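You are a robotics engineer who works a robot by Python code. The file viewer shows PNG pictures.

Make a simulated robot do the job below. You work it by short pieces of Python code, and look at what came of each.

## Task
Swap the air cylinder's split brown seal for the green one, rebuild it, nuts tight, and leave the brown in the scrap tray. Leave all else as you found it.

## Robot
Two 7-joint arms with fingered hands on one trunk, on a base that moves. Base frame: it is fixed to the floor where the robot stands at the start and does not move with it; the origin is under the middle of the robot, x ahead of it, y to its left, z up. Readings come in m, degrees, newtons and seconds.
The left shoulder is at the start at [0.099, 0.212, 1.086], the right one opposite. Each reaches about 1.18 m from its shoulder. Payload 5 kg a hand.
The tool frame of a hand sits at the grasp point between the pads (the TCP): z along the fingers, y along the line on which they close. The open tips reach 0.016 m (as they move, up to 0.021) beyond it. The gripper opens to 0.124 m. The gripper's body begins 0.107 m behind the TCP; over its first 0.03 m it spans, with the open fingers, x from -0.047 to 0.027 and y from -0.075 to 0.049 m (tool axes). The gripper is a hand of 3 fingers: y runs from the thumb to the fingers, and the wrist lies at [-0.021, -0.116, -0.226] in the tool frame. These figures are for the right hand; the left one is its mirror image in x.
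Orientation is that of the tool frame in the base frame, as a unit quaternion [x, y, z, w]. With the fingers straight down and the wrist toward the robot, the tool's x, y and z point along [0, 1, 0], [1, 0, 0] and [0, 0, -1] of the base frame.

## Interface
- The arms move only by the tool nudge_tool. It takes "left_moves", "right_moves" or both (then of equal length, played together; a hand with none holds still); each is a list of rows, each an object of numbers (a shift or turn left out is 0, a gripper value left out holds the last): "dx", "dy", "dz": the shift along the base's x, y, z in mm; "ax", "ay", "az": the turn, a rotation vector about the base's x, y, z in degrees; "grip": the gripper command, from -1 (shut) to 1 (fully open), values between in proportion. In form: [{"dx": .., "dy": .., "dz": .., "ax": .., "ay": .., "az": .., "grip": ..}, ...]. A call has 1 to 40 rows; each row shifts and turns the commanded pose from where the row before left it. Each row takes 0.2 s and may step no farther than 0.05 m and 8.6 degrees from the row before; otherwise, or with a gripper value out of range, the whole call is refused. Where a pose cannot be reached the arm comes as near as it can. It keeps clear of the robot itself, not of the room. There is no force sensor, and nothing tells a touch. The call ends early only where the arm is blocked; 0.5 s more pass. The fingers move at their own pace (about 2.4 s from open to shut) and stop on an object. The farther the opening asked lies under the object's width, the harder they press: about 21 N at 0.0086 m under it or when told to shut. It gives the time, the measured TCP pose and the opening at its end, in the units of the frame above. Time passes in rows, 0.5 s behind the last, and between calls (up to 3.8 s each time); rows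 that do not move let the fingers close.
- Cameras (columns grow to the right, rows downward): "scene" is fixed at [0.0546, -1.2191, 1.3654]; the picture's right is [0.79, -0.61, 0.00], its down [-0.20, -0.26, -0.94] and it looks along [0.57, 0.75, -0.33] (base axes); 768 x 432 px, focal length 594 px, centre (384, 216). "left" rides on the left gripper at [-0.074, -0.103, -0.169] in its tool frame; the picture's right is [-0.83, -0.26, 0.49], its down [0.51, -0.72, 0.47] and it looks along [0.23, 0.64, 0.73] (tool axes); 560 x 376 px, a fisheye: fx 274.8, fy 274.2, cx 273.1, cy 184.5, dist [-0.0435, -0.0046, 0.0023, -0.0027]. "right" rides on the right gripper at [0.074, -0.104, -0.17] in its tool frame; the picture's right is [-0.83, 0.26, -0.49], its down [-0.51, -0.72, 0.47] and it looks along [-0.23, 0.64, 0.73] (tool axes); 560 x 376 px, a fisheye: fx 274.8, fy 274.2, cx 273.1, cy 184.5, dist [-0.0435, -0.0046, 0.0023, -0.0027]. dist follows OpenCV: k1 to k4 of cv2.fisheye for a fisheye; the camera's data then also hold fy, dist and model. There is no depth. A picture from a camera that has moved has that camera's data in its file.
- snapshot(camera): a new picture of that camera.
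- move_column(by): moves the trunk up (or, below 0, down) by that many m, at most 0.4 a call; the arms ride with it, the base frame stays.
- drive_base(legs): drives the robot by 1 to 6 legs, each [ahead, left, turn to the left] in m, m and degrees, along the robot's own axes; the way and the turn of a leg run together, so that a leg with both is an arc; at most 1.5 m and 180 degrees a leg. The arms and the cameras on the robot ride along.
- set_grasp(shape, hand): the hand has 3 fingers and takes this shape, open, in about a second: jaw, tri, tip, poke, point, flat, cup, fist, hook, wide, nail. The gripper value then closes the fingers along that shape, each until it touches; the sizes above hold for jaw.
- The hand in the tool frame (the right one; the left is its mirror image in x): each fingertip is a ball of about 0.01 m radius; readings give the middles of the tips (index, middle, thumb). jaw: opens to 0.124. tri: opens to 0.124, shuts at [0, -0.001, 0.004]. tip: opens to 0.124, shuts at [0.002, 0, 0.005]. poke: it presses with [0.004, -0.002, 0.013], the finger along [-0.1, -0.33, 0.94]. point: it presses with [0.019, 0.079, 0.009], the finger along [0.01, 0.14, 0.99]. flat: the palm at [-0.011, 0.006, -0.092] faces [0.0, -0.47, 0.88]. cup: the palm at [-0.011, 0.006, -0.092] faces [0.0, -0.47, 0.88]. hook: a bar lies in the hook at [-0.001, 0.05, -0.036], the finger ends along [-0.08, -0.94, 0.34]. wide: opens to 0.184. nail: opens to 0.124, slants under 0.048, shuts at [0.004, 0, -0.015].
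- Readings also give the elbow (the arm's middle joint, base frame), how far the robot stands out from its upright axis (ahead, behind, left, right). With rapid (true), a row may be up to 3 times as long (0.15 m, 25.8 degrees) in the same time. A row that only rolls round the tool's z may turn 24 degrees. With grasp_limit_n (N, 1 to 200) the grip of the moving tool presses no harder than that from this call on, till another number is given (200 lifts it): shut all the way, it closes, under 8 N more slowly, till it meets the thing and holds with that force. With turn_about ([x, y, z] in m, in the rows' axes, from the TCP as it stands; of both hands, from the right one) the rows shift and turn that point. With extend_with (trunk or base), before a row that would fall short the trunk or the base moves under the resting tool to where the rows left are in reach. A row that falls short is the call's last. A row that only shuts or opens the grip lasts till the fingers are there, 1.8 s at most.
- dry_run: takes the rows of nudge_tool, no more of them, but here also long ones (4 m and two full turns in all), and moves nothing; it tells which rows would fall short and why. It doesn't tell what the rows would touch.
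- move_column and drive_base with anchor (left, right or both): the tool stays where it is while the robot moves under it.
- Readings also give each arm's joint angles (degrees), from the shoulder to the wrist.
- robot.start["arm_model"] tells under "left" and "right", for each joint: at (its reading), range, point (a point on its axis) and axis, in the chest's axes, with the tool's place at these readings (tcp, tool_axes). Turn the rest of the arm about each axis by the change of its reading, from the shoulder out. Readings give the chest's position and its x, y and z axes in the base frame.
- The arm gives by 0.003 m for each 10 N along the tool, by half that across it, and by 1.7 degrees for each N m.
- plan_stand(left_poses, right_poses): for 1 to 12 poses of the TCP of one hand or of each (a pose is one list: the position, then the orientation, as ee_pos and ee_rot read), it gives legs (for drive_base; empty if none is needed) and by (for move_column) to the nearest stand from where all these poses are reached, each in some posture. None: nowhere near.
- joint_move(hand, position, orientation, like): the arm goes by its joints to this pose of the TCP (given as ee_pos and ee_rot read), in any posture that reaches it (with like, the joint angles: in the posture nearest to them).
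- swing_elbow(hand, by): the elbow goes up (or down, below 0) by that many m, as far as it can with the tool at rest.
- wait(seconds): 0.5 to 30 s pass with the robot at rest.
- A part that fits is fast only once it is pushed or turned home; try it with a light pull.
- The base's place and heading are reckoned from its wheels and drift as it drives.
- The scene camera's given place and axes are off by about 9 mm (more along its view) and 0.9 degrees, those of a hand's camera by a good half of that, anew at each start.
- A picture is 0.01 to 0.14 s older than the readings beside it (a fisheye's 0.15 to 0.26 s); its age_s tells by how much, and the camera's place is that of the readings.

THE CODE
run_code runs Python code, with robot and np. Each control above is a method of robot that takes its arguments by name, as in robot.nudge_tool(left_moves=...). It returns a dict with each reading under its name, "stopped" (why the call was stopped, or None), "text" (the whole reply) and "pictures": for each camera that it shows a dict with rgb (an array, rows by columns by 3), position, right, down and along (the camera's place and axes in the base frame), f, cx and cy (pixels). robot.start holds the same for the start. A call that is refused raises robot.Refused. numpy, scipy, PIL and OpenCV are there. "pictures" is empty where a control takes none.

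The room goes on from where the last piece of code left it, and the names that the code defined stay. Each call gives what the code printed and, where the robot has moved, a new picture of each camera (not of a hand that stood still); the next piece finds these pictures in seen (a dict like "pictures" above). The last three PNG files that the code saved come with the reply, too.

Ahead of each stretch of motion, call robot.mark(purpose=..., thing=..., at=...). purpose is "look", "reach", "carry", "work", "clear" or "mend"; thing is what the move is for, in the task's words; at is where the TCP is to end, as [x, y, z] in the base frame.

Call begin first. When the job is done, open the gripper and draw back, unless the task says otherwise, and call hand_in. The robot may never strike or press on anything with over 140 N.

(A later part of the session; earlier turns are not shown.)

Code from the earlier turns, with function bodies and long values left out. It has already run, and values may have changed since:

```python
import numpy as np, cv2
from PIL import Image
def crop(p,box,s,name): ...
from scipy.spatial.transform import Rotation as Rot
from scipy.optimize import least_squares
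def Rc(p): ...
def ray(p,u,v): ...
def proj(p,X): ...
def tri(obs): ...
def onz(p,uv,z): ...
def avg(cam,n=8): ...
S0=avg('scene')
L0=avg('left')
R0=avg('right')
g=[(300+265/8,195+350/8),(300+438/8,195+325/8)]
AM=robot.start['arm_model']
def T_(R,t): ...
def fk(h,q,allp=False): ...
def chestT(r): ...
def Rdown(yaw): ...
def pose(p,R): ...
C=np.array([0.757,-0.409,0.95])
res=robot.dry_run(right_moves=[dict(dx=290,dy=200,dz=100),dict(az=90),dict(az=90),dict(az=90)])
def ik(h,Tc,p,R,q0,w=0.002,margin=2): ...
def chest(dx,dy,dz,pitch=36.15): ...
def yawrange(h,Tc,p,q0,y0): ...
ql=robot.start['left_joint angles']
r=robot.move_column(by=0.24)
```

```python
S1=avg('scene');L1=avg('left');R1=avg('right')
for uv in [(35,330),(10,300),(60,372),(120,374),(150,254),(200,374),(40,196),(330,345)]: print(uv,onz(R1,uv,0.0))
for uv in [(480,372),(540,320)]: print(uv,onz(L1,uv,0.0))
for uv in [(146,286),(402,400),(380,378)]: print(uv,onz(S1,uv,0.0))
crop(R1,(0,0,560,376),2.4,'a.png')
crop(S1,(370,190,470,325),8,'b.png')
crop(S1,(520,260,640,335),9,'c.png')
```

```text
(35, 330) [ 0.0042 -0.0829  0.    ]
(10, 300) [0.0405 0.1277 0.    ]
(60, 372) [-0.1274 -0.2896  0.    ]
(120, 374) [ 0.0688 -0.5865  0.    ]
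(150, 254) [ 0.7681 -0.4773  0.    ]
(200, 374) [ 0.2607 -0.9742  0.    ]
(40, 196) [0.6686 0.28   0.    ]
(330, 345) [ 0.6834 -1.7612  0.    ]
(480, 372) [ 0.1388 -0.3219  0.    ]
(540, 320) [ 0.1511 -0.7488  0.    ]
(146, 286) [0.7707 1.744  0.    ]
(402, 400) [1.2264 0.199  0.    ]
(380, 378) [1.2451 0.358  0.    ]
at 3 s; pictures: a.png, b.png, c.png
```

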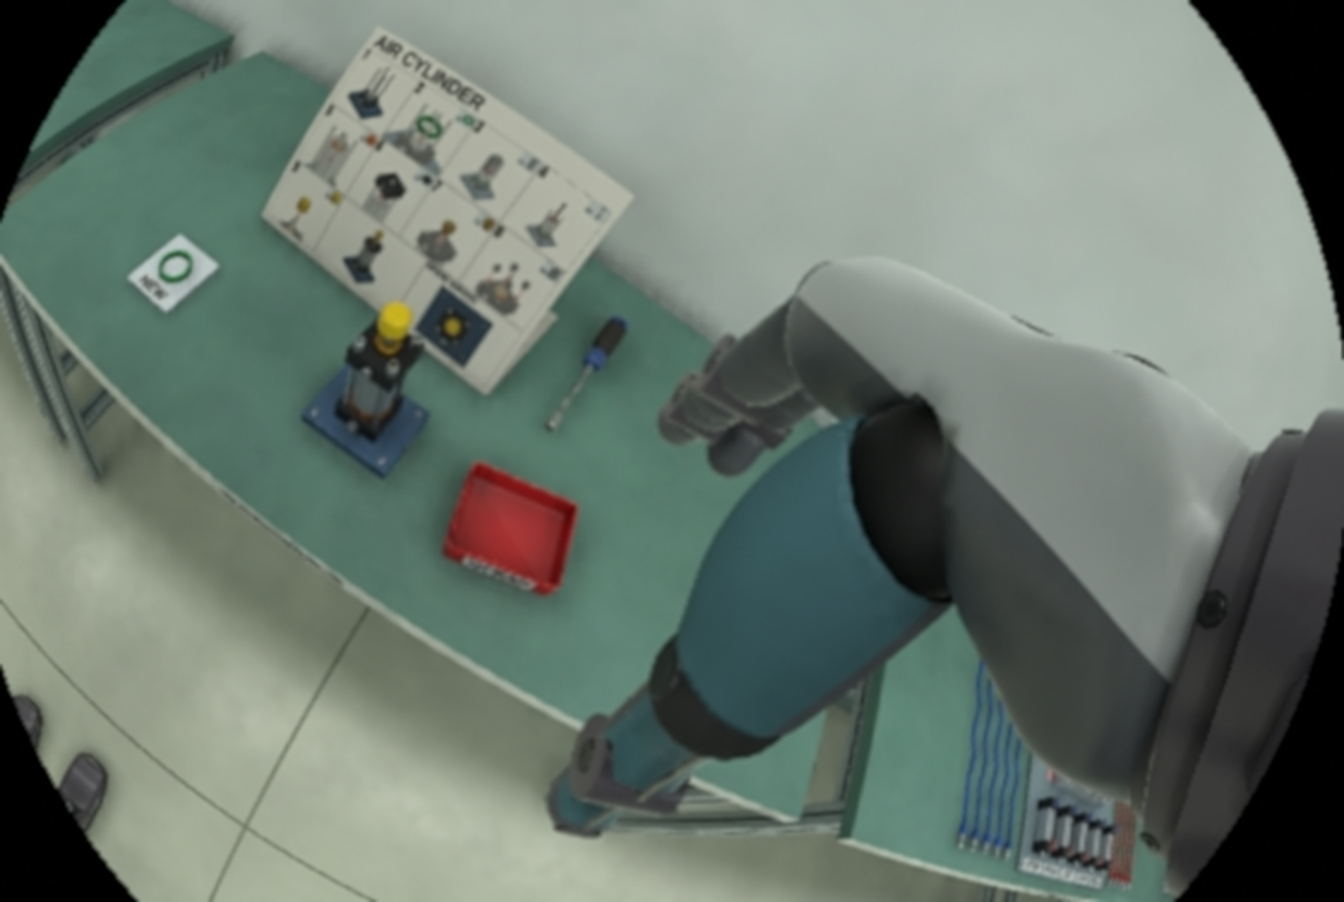

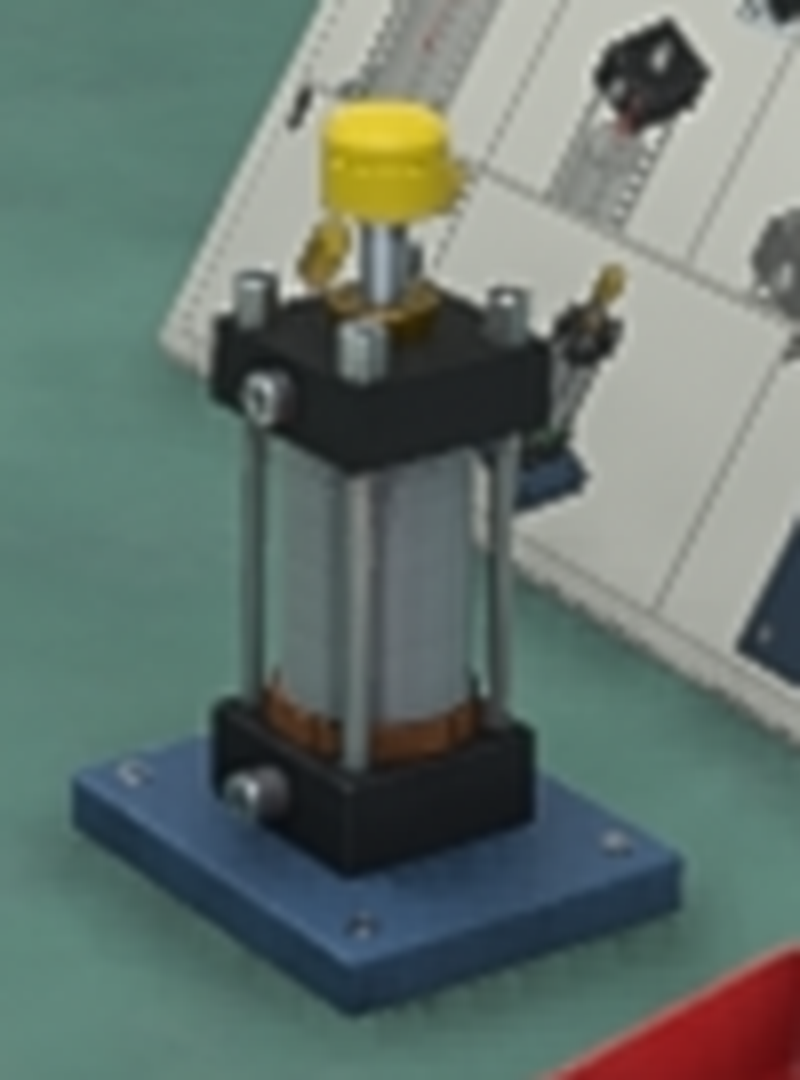

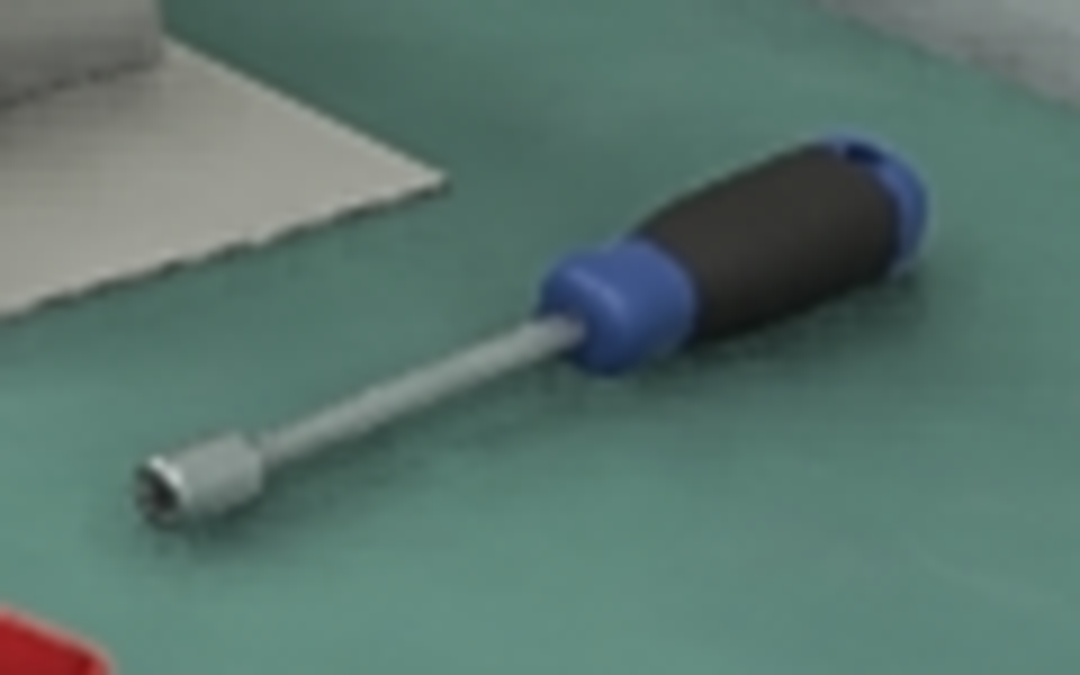

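```python
r=robot.drive_base(legs=[[0.15,-0.37,0]])
print(r['text'])
```

```text
clock: 7.5
left_ee_pos: [0.8565, -0.4165, 1.2929]
left_ee_rot: [0.708, 0.706, -0.001, 0.001]
left_grip_width: 0.1235
left_shape: jaw
left_fingertips: [[-0.0092, 0.0713, 0.0041], [0.0159, 0.0725, 0.0053], [-0.0007, -0.0726, 0.0014]]
left_joint angles: [94.1, 16.2, -49.6, 103.8, 43.9, -114.9, 59.1]
left_elbow: [0.6523, -0.0558, 1.2474]
right_ee_pos: [0.6173, -0.9816, 1.3061]
right_ee_rot: [0.709, 0.706, -0.001, -0.002]
right_grip_width: 0.1234
right_shape: jaw
right_fingertips: [[0.009, 0.0712, 0.0048], [-0.016, 0.072, 0.0055], [-0.0001, -0.0717, 0.002]]
right_joint angles: [22.5, 68.9, 43.1, 114.4, 77.3, -106.0, 9.7]
right_elbow: [0.2321, -1.0417, 1.1842]
trunk travel left (down, up): [-0.515, 0.049]
robot x, y, heading: [0.1502, -0.3714, 0.1]
stands out: [0.801, 0.26, 0.405, 0.746]
chest position: [0.1726, -0.3718, 1.3356]
chest axes: [[0.9558, -0.0037, -0.2939], [0.0036, 1.0, -0.0009], [0.2939, -0.0002, 0.9558]]
at 8 s; pictures: scene, right, left
```

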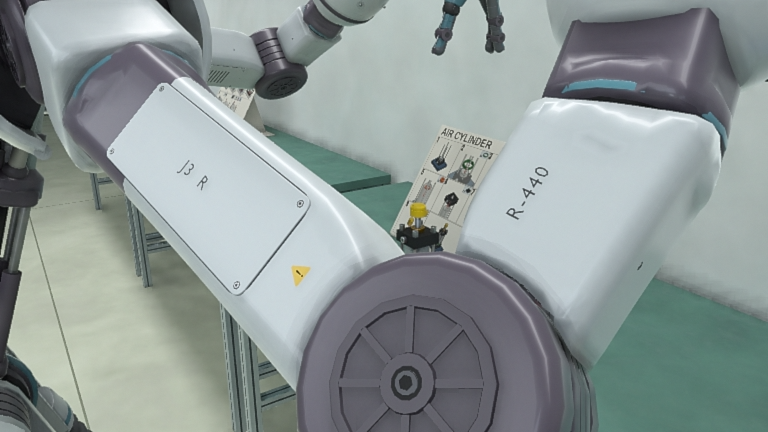

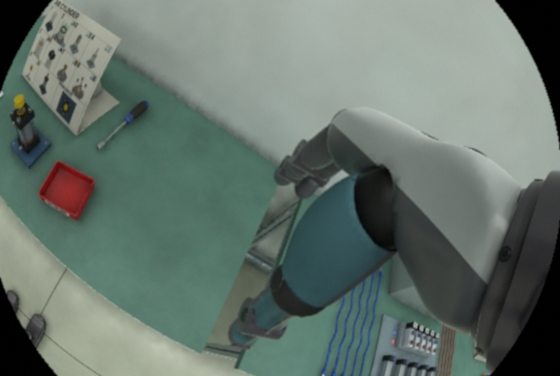

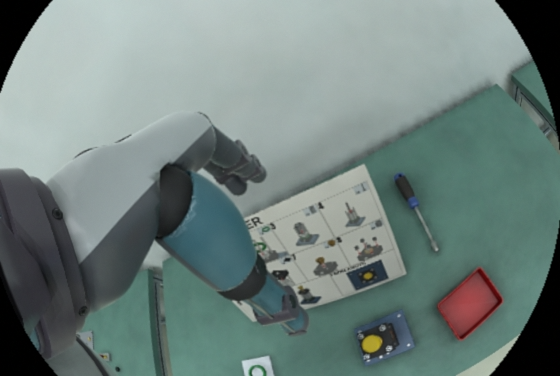

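```python
import pickle,time
ST={'r':r}
print(type(r['left_ee_rot']),r['left_ee_rot'],r['left_ee_pos'])
def meas(h,r=None):
    r=r or ST['r'];return np.array(r[h+'_ee_pos'],float),Rot.from_quat(r[h+'_ee_rot'])
CMD={h:meas(h) for h in ('left','right')}
def yawof(R):
    m=R.as_matrix();return np.degrees(np.arctan2(m[1,1],m[0,1]))
def path(h,wps,start=None):
    """wps: list of dict(p=,R=,rv=,g=,v=mm/row,w=deg/row,n=); returns rows, end pose"""
    p,R=start or CMD[h];rows=[]
    for w in wps:
        p1=np.array(w['p'],float) if 'p' in w else p+np.array(w.get('d',[0,0,0]),float)
        rv=np.array(w['rv'],float) if 'rv' in w else (np.degrees((w['R']*R.inv()).as_rotvec()) if 'R' in w else np.zeros(3))
        d=(p1-p)*1000
        n=w.get('n') or max(1,int(np.ceil(max(np.linalg.norm(d)/w.get('v',35),np.linalg.norm(rv)/w.get('w',8))-1e-9)))
        for i in range(n):
            row=dict(zip(['dx','dy','dz','ax','ay','az'],map(float,np.r_[d/n,rv/n])))
            if 'g' in w: row['grip']=float(w['g'])
            rows.append(row)
        p=p1;R=Rot.from_rotvec(np.radians(rv))*R
    return rows,(p,R)
def G(w): return float(np.clip(2*w/0.124-1,-1,1))
def brief(r):
    print('t',r['clock'],'stopped:',r['stopped'],'chest',r['chest position'])
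    for h in ('left','right'):
        p,R=meas(h,r);e=np.degrees((R*CMD[h][1].inv()).as_rotvec())
        print(h,p,'err mm',np.round((p-CMD[h][0])*1000,1),'deg',np.round(e,2),'w',r[h+'_grip_width'],'q',r[h+'_joint angles'])
def mkargs(L,R):
    a={};ends={}
    if L: a['left_moves'],ends['left']=path('left',L)
    if R: a['right_moves'],ends['right']=path('right',R)
    n=max(len(v) for v in a.values())
    for v in a.values(): v+= [dict(dx=0.0)]*(n-len(v))
    return a,ends,n
def dry(L=None,R=None):
    a,ends,n=mkargs(L,R)
    t=robot.dry_run(**a)['text'];print(n,'rows:',t);return t
def go(L=None,R=None,quiet=False,**kw):
    a,ends,n=mkargs(L,R)
    for i in range(0,n,40):
        r=robot.nudge_tool(**{k:v[i:i+40] for k,v in a.items()},**kw)
        ST['r']=r
        if r['stopped']: break
    CMD.update(ends)
    if r['stopped']:
        print('STOPPED',r['text'])
        for h in ends: CMD[h]=meas(h)
    if not quiet: brief(r)
    return r
V={}
def shot(name,cams=('left','right'),n=6):
    for c in cams:
        p=avg(c,n);p['cam']=c;p['read']={k:v for k,v in ST['r'].items() if k not in('pictures','text')};V[name+c[0].upper()]=p
for k,p,c in [('0L',L0,'left'),('0R',R0,'right'),('1L',L1,'left'),('1R',R1,'right'),('0S',S0,'scene'),('1S',S1,'scene')]: p['cam']=c;V[k]=p
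shot('2')
Lw=[dict(p=[0.757,-0.409,1.09],R=Rdown(-30),n=12,g=G(0.06))]
Rw=[dict(p=[0.80,-0.66,1.06],R=Rdown(45),n=12,g=G(0.06))]
t=dry(Lw,Rw)
if 'short' not in t:
    robot.mark(purpose="reach",thing="yellow rod cap",at=[0.757,-0.409,1.09])
    go(Lw,Rw); shot('3')
```

```text
<class 'list'> [0.708, 0.706, -0.001, 0.001] [0.8565, -0.4165, 1.2929]
12 rows: every row is in reach
left fingertips at the last pose, as now bent (base frame): [[0.814, -0.454, 1.086], [0.827, -0.433, 1.085], [0.695, -0.374, 1.088]]
right fingertips at the last pose, as now bent (base frame): [[0.845, -0.604, 1.055], [0.863, -0.621, 1.054], [0.75, -0.712, 1.057]]
t 10.4 stopped: None chest [0.1736, -0.3725, 1.3352]
left [ 0.7566 -0.4106  1.089 ] err mm [-0.4 -1.6 -1. ] deg [ 0.27 -0.24  0.  ] w 0.0596 q [80.8, 32.8, -62.5, 122.9, 48.6, -87.5, 47.3]
right [ 0.8016 -0.6595  1.0587] err mm [ 1.6  0.5 -1.3] deg [-0.04 -0.11 -0.03] w 0.0594 q [51.6, 53.6, -22.8, 112.6, 73.1, -79.1, -9.0]
at 10 s; pictures: scene, right, left
```

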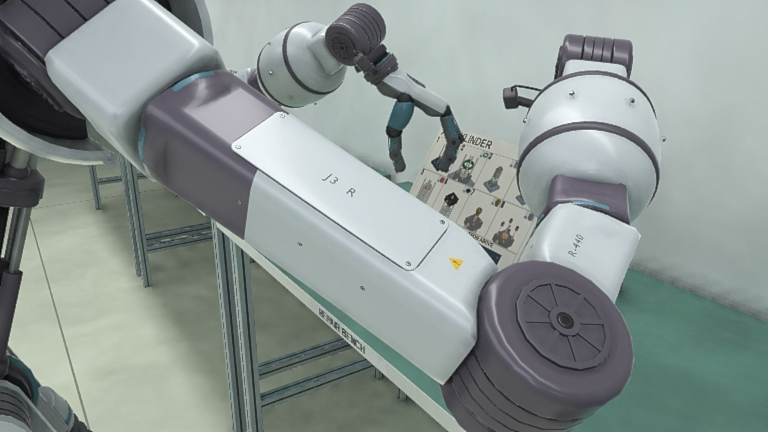

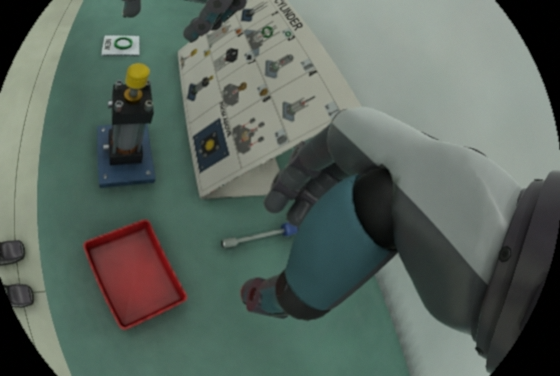

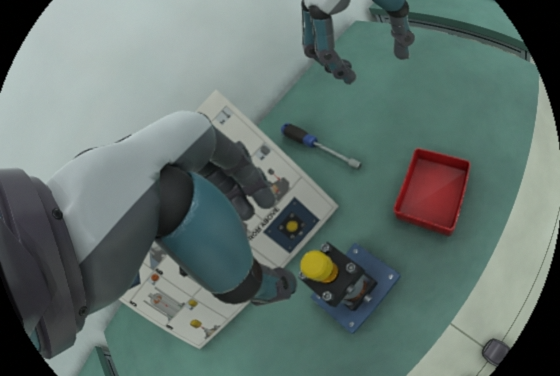

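```python
from PIL import ImageDraw
def zoom(p,c,half=50,s=6,pts=None,lines=None,gam=1.0,tick=10,ret=False,name=None):
    c=np.asarray(c,float)
    if len(c)==3: c=proj(cal(p),c)
    hx,hy=(half,half) if np.isscalar(half) else half
    x0,y0=int(round(c[0]-hx)),int(round(c[1]-hy))
    im=Image.fromarray(p['rgb']).crop((x0,y0,x0+2*hx,y0+2*hy)).resize((2*hx*s,2*hy*s),Image.BICUBIC)
    if gam!=1: im=Image.fromarray((255*(np.array(im)/255.)**gam).astype(np.uint8))
    d=ImageDraw.Draw(im)
    for x in range((x0//tick+1)*tick,x0+2*hx,tick):
        d.line([((x-x0)*s,0),((x-x0)*s,6)],fill=(255,255,0));d.text(((x-x0)*s-8,7),str(x),fill=(255,255,0))
    for y in range((y0//tick+1)*tick,y0+2*hy,tick):
        d.line([(0,(y-y0)*s),(6,(y-y0)*s)],fill=(255,255,0));d.text((8,(y-y0)*s-5),str(y),fill=(255,255,0))
    for X in (pts if pts is not None else []):
        u=proj(cal(p),X) if len(X)==3 else np.array(X);u=(u-[x0,y0])*s
        d.line([(u[0]-4,u[1]),(u[0]+4,u[1])],fill=(255,0,0));d.line([(u[0],u[1]-4),(u[0],u[1]+4)],fill=(255,0,0))
    for Ln in (lines or []):
        u=(proj(cal(p),np.array(Ln))-[x0,y0])*s;d.line([tuple(a) for a in u],fill=(255,0,255))
    if name: im.save(name);print(name,'origin',x0,y0,'scale',s)
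    return im
def cal(p): return p
def mont(ims,name,cols=None):
    cols=cols or len(ims);w=max(i.width for i in ims);h=max(i.height for i in ims)
    M=Image.new('RGB',(w*cols,h*((len(ims)+cols-1)//cols)))
    for k,i in enumerate(ims): M.paste(i,((k%cols)*w,(k//cols)*h))
    M.save(name)
zoom(V['3L'],(345,288),60,9,name='a.png')
zoom(V['3R'],(128,125),(50,70),8,name='b.png')
zoom(V['2L'],(385,335),40,12,name='c.png')
```

```text
a.png origin 285 228 scale 9
b.png origin 78 55 scale 8
c.png origin 345 295 scale 12
at 10 s; pictures: a.png, b.png, c.png
```

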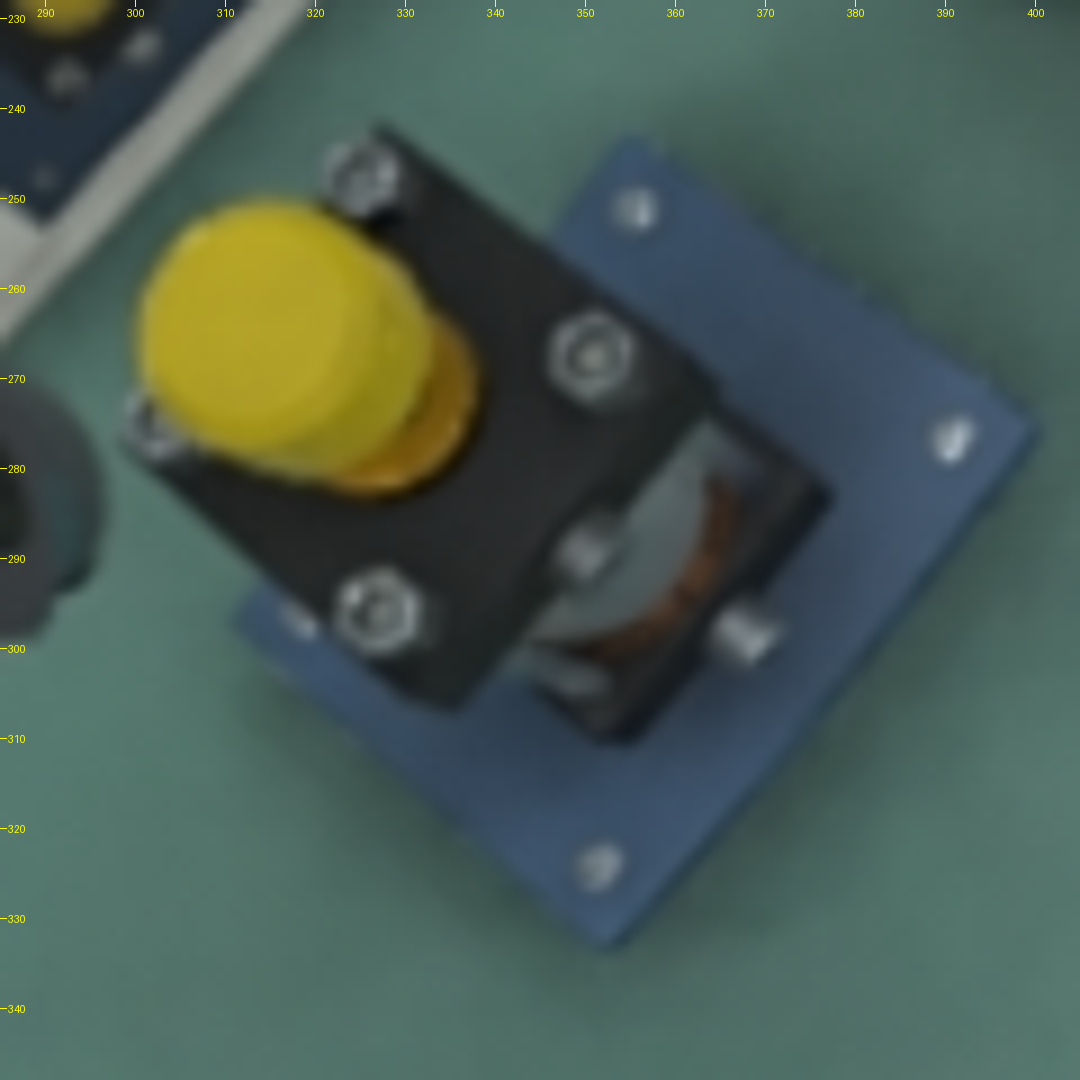

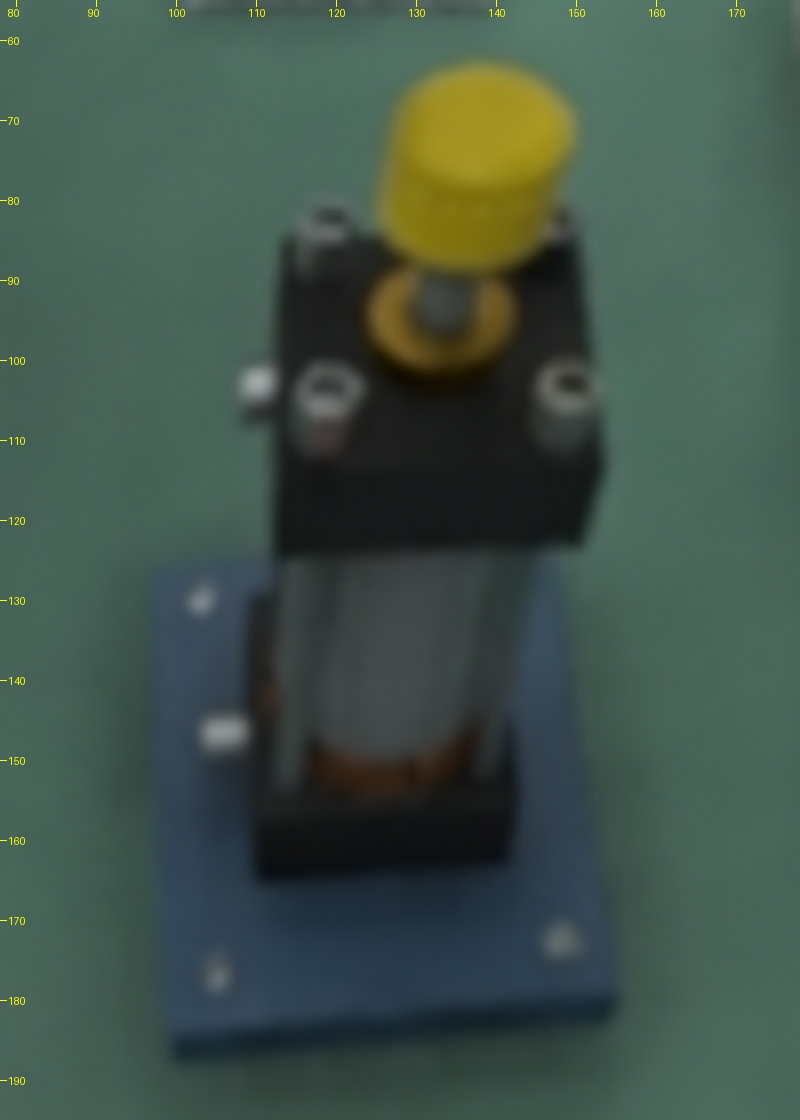

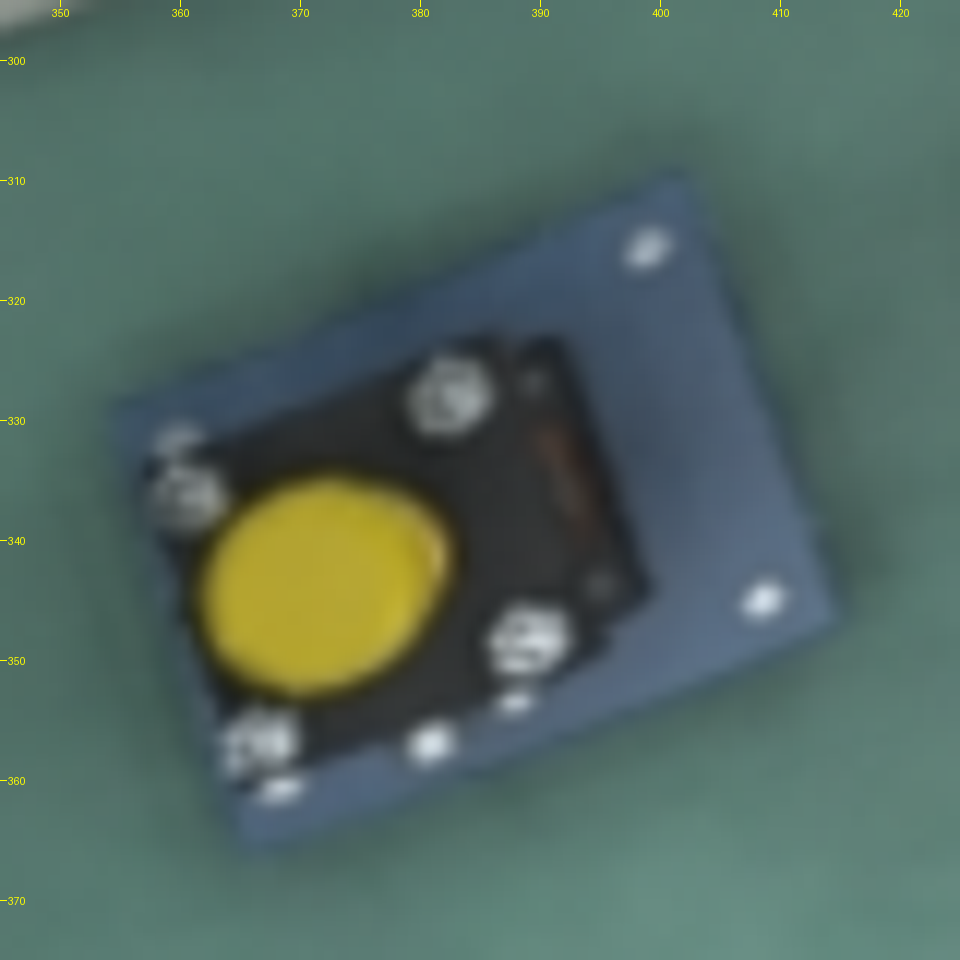

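```python
LM=dict(cFR=[0.8768,-0.5183,0.8122],cFL=[0.9271,-0.0982,0.8145],cTR=[1.0349,-0.5376,1.0786],cTL=[1.0855,-0.1182,1.0778],green=[0.779,-0.07,0.82],sock=[0.8829,-0.6095,0.8176])
views=['0L','1L','2L','3L','0R','1R','2R','3R']
def cell(vn,X,lab,half=12,s=8):
    p=V[vn];im=zoom(p,X,half,s,tick=5);ImageDraw.Draw(im).text((im.width-70,im.height-14),vn+' '+lab,fill=(255,0,0));return im
mont([cell(v,LM[k],k) for k in ['cFR','cFL','cTR','cTL'] for v in views],'a.png',8)
mont([cell(v,LM[k],k) for k in ['green','sock'] for v in views],'b.png',8)
mont([zoom(V[v],[0.757,-0.409,0.9],45,6) for v in ['1L','1R','2R']],'c.png',3)
```

```text
at 10 s; pictures: a.png, b.png, c.png
```

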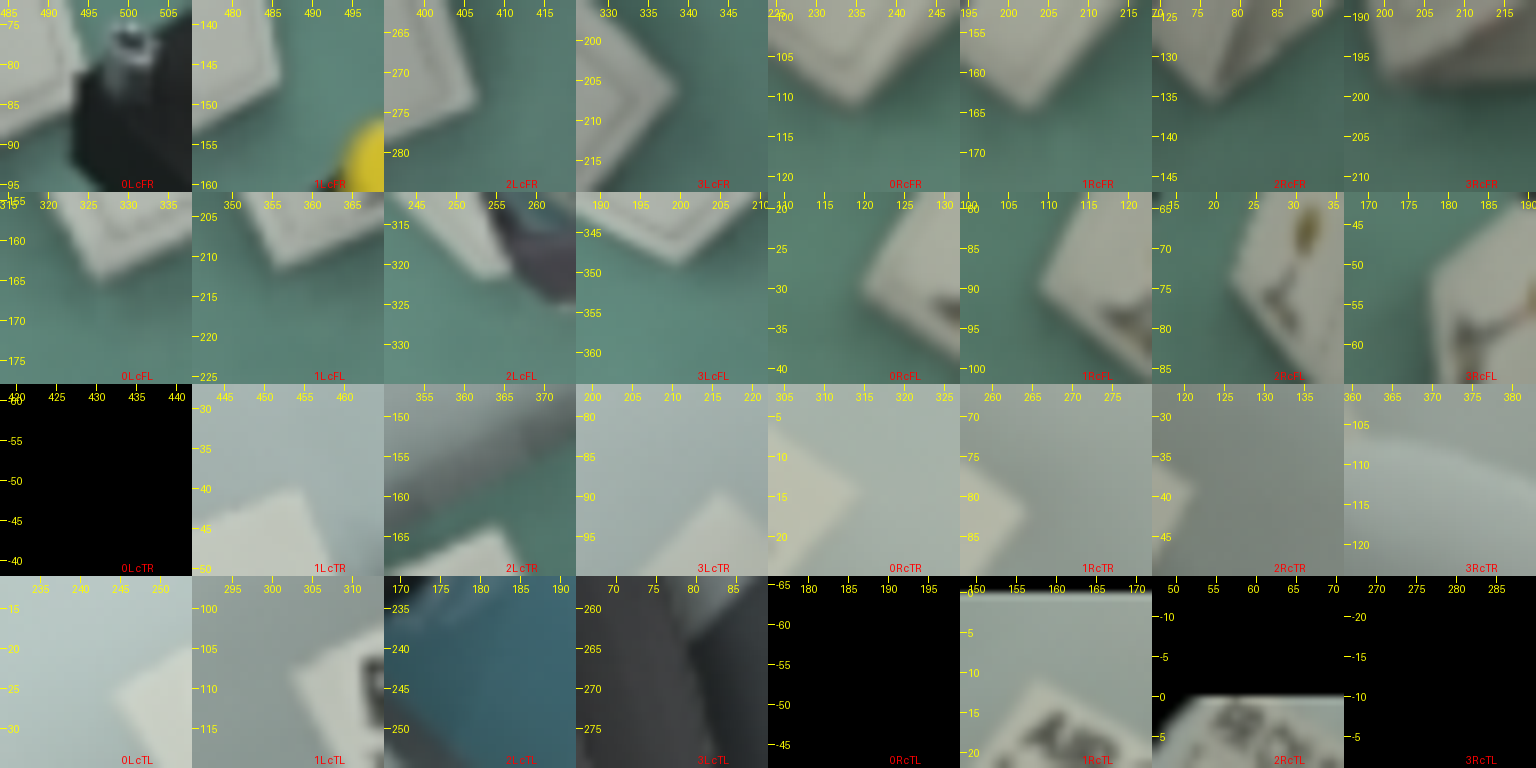

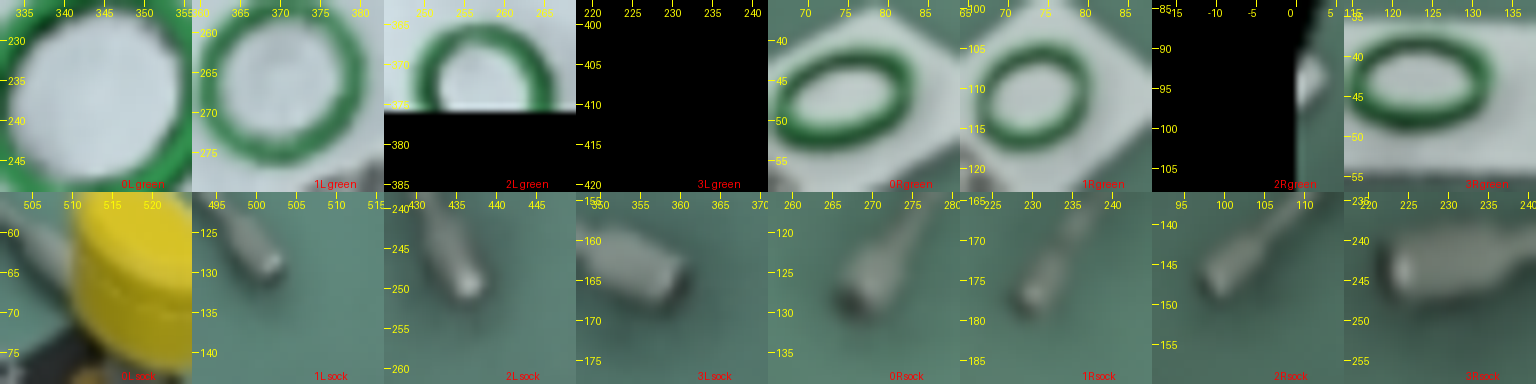

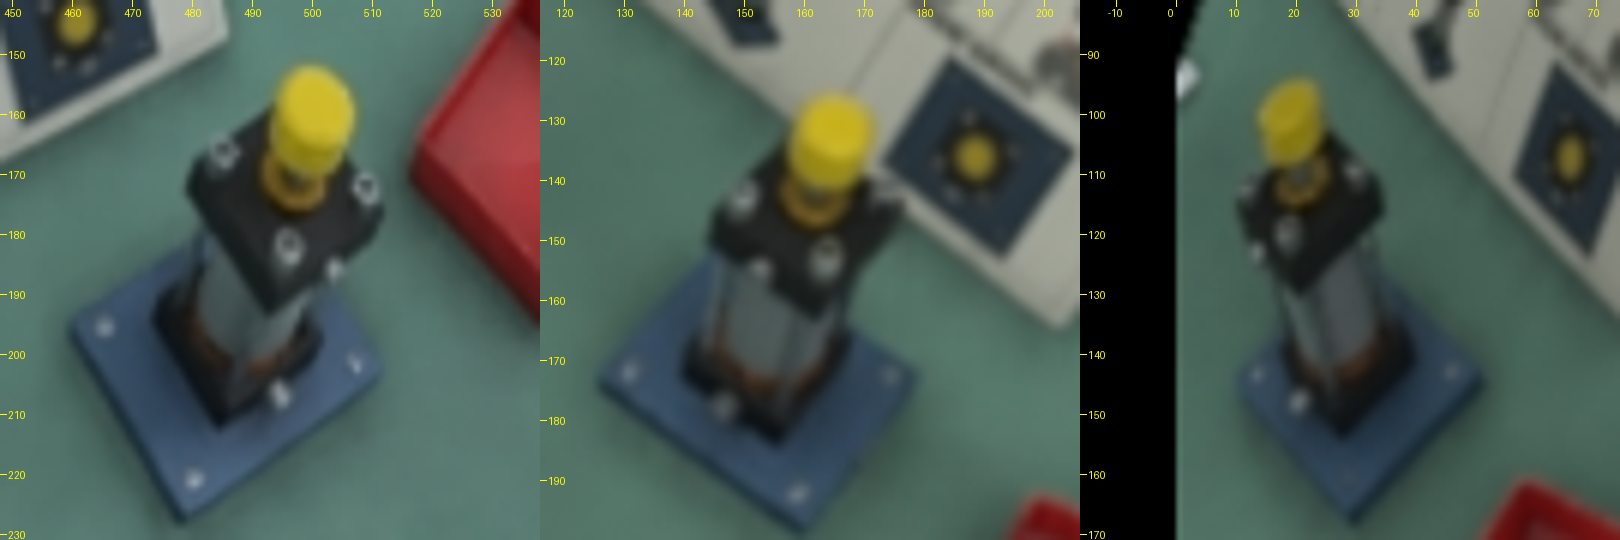

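```python
OBS=[]
def addo(v,org,s,off=(0,0),sig=0.35,**kw):
    for k,uv in kw.items(): OBS.append((v,k,(np.array(uv,float)-off)/s+org,sig))
def addcell(k,row,sig=0.5,**kw):
    for v,uv in kw.items():
        v=v[1:];c=proj(V[v],np.array(LM[k]));org=np.array([int(round(c[0]-12)),int(round(c[1]-12))])
        addo(v,org,8,(192*views.index(v),192*row),sig,**{k:uv})
addcell('cFR',0,v1L=(282,85),v2L=(479,104),v3L=(679,91),v0R=(854,107),v1R=(1029,112),v2R=(1213,104))
addcell('cFL',1,v0L=(98,286),v1L=(275,271),v2L=(482,281),v3L=(679,267),v0R=(860,290),v1R=(1038,288),v2R=(1228,281),v3R=(1431,274))
addcell('cTR',2,v1L=(300,488),v2L=(498,524),v3L=(718,490),v0R=(861,490),v1R=(1027,512),v2R=(1196,487))
addcell('cTL',3,v0L=(113,692),v1L=(289,672),v1R=(1035,678))
addcell('green',0,0.3,v1L=(283,82),v0R=(844,96),v1R=(1036,97),v3R=(1419,83));addo('0L',(300,195),8,green=(355,337))
addcell('sock',1,0.7,v2L=(471,291),v3L=(678,283),v0R=(851,303),v1R=(1031,300),v2R=(1212,286),v3R=(1394,271),v1L=(273,270))
addo('3L',(285,228),9,nFR=(591,354),nFL=(378,610),nBR=(360,176),sBR=(634,209),sFR=(952,439),sFL=(599,866),cap=(247,322))
addo('3R',(78,55),8,nFR=(329,387),nBR=(570,385),nFL=(330,220),sFL=(202,600),sFR=(218,973),sBR=(561,941),cap=(486,122))
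addo('2L',(345,295),12,nBR=(449,396),nFR=(529,638),nFL=(259,740),nBL=(186,494),sBR=(647,248),sFR=(763,600),cap=(303,592))
addo('1L',(448,141),6,nBL=(223,150),nFL=(289,243),nFR=(366,185),sBL=(105,327),sFL=(194,480),sFR=(355,363),cap=(317,101))
addo('1R',(116,110),6,(540,0),nFL=(744,194),nFR=(827,254),sFL=(630,372),sFR=(799,493),sBR=(890,375),cap=(837,125))
addo('2R',(-16,81),6,(1080,0),sFL=(1258,374),sBR=(1451,371))
addo('0L',(460,40),7,nBL=(282,260),nFL=(419,388),nFR=(518,321),sBL=(120,675),sFL=(296,904),sFR=(515,728),cap=(415,140))
addo('0R',(110,0),6,nFR=(513,421),nFL=(398,352),sFL=(199,655),sFR=(421,810),sBR=(540,690),cap=(545,250))
CAL={'left':np.zeros(6),'right':np.zeros(6),'scene':np.zeros(6)}
def applycal(p,c,extra=None):
    R=Rc(p).T;R=Rot.from_matrix(R).as_matrix()
    q={k:p[k] for k in ('f','cx','cy','fy','dist','model') if k in p}
    pos=np.array(p['position'])+R@c[:3];R=R@cv2.Rodrigues(np.array(c[3:6],float))[0]
    if extra is not None:
        pos=pos+extra[:3];R=cv2.Rodrigues(np.array(extra[3:6],float))[0]@R
    q.update(position=pos,right=R[:,0],down=R[:,1],along=R[:,2]);return q
def cal(p): return applycal(p,CAL[p['cam']],p.get('extra')) if 'cam' in p else p
def ba(OBS,show=True):
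    names=sorted({o[1] for o in OBS});vs=sorted({o[0] for o in OBS})
    X0=[tri([(cal(V[o[0]]),o[2]) for o in OBS if o[1]==n])[0] for n in names]
    cams=['left','right','scene']
    def unpack(x):
        return {c:x[6*i:6*i+6] for i,c in enumerate(cams)},x[18:21],{v:x[21+6*i:27+6*i] for i,v in enumerate(vs)},x[21+6*len(vs):].reshape(-1,3)
    byv={v:([names.index(o[1]) for o in OBS if o[0]==v],np.array([o[2] for o in OBS if o[0]==v]),np.array([o[3] for o in OBS if o[0]==v])) for v in vs}
    def f(x,raw=False):
        C,b,E,X=unpack(x);res=[];out={}
        for v in vs:
            q=applycal(V[v],C[V[v]['cam']],E[v]);ix,uv,sg=byv[v];Y=X[ix]
            if v[0] in '01' and len(v)==2 and V[v]['cam']!='scene':
                Y=(Y-[0.757,-0.409,0])@cv2.Rodrigues(np.array([0,0,b[2]]))[0].T+[0.757+b[0],-0.409+b[1],0]
            e=proj(q,Y)-uv;out[v]=e;res.append((e/sg[:,None]).ravel())
            res.append(E[v]/np.r_[[0.0003]*3,[0.001]*3] if V[v]['cam']!='scene' else E[v]*1e5)
        if raw:return out
        for c in cams: res.append(C[c]/np.r_[[0.003]*3,[0.006]*3]/(2 if c=='scene' else 1))
        res.append(b/[0.006,0.006,0.006])
        return np.concatenate(res)
    x0=np.r_[CAL['left'],CAL['right'],CAL['scene'],np.zeros(3+6*len(vs)),np.ravel(X0)]
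    s=least_squares(f,x0,x_scale=0.001,loss='soft_l1',f_scale=1.5)
    C,b,E,X=unpack(s.x);cov=np.linalg.inv(s.jac.T@s.jac);sd=np.sqrt(np.diag(cov))
    if show:
        for i,c in enumerate(cams[:2]): print(c,C[c][:3]*1000,np.degrees(C[c][3:]),'sd',np.round(sd[6*i:6*i+3]*1000,1))
        print('base',b)
        for v,e in f(s.x,True).items(): print(v,'rms',np.round(np.sqrt((e**2).mean()),2),'max',names[byv[v][0][np.abs(e).max(1).argmax()]],np.round(np.abs(e).max(),2),'E',np.round(E[v][:3]*1000,2),np.round(np.degrees(E[v][3:]),2))
        for i,n in enumerate(names): print(n,X[i],np.round(sd[21+6*len(vs)+3*i:][:3]*1000,1))
    CAL.update({c:C[c].copy() for c in cams})
    for v in vs: V[v]['extra']=E[v].copy()
    return dict(zip(names,X))
PT=ba(OBS)
```

```text
left [ 0.3236  5.4839 -9.5089] [0.2664 0.1508 0.281 ] sd [1.6 1.8 2.3]
right [0.0162 2.0855 0.3348] [ 0.0826  0.5052 -0.1794] sd [1.8 1.9 2.3]
base [-0.0009 -0.0046  0.0026]
0L rms 0.22 max cap 0.78 E [ 0.25 -0.02  0.28] [-0.04 -0.07  0.03]
0R rms 0.27 max sock 0.61 E [-0.1   0.16  0.04] [0.05 0.03 0.05]
1L rms 0.29 max cap 0.75 E [-0.23  0.04 -0.22] [ 0.03  0.16 -0.06]
1R rms 0.23 max sFL 0.55 E [ 0.09 -0.17  0.05] [-0.09 -0.08 -0.02]
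2L rms 0.19 max cap 0.43 E [ 0.11 -0.09 -0.01] [-0.01 -0.05 -0.01]
2R rms 0.25 max cFR 0.41 E [ 0.09 -0.03 -0.  ] [-0.01 -0.04 -0.04]
3L rms 0.21 max sock 0.53 E [-0.12  0.15 -0.02] [0.02 0.01 0.03]
3R rms 0.25 max cFL 0.92 E [-0.08 -0.04 -0.09] [-0.04  0.06  0.01]
cFL [ 0.9272 -0.096   0.8132] [2.2 2.  3.8]
cFR [ 0.8669 -0.5175  0.8155] [1.7 1.6 3.6]
cTL [ 1.0798 -0.1175  1.0773] [3.4 2.2 3.5]
cTR [ 1.0161 -0.5373  1.0797] [1.8 1.8 3.2]
cap [ 0.7497 -0.408   1.0045] [1.1 1.2 2.9]
green [ 0.7758 -0.0659  0.8188] [1.8 1.6 3.5]
nBL [ 0.7726 -0.3893  0.9642] [1.2 1.3 3.1]
nBR [ 0.7686 -0.4311  0.9655] [1.2 1.2 3. ]
nFL [ 0.7301 -0.386   0.9645] [1.1 1.1 3. ]
nFR [ 0.7267 -0.4279  0.9652] [1.1 1.1 3. ]
sBL [ 0.7915 -0.3625  0.8278] [2.3 2.8 5.4]
sBR [ 0.7838 -0.4598  0.8282] [1.3 1.3 3.3]
sFL [ 0.7147 -0.3574  0.8264] [1.2 1.2 3.2]
sFR [ 0.7075 -0.454   0.8275] [1.2 1.2 3.2]
sock [ 0.8748 -0.6074  0.8204] [1.9 1.7 3.8]
at 10 s; pictures: none, as the robot has not moved
```

```python
def tips(h,rd):
    p,R=meas(h,rd);return p+R.apply(np.array(rd[h+'_fingertips']))
def sphere(p,X,r=0.01):
    d=X-cal(p)['position'];d/=np.linalg.norm(d);a=np.cross(d,[0.1,0.2,1]);a/=np.linalg.norm(a);b=np.cross(d,a)
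    t=np.linspace(0,2*np.pi,33);return X+r*(np.outer(np.cos(t),a)+np.outer(np.sin(t),b))
def circ(X,r,n=(0,0,1)):
    d=np.array(n,float);d/=np.linalg.norm(d);a=np.cross(d,[1,0.2,0.1]);a/=np.linalg.norm(a);b=np.cross(d,a)
    t=np.linspace(0,2*np.pi,49);return np.array(X)+r*(np.outer(np.cos(t),a)+np.outer(np.sin(t),b))
rd=V['3L']['read']
ims=[]
for v,h,hf in [('3L','left',(50,75)),('3R','right',(50,75)),('3L','right',(62,50))]:
    T=tips(h,rd);ims.append(zoom(V[v],T.mean(0),hf,5,lines=[sphere(V[v],t) for t in T],gam=0.7))
mont(ims,'a.png')
print(rd['left_fingertips'],rd['right_fingertips'])
ims=[]
for v,h,hf in [('2L','left',(60,100)),('2R','right',(60,100))]:
    T=tips(h,V[v]['read']);ims.append(zoom(V[v],T.mean(0)+[-0.02,0,0],hf,5,lines=[sphere(V[v],t) for t in T],gam=0.7))
mont(ims,'b.png')
```

```text
[[-0.0072, 0.039, 0.0054], [0.0151, 0.0398, 0.0051], [0.0, -0.0406, 0.0029]] [[0.0076, 0.0386, 0.0053], [-0.015, 0.0391, 0.0048], [-0.0006, -0.0401, 0.0032]]
at 10 s; pictures: a.png, b.png
```

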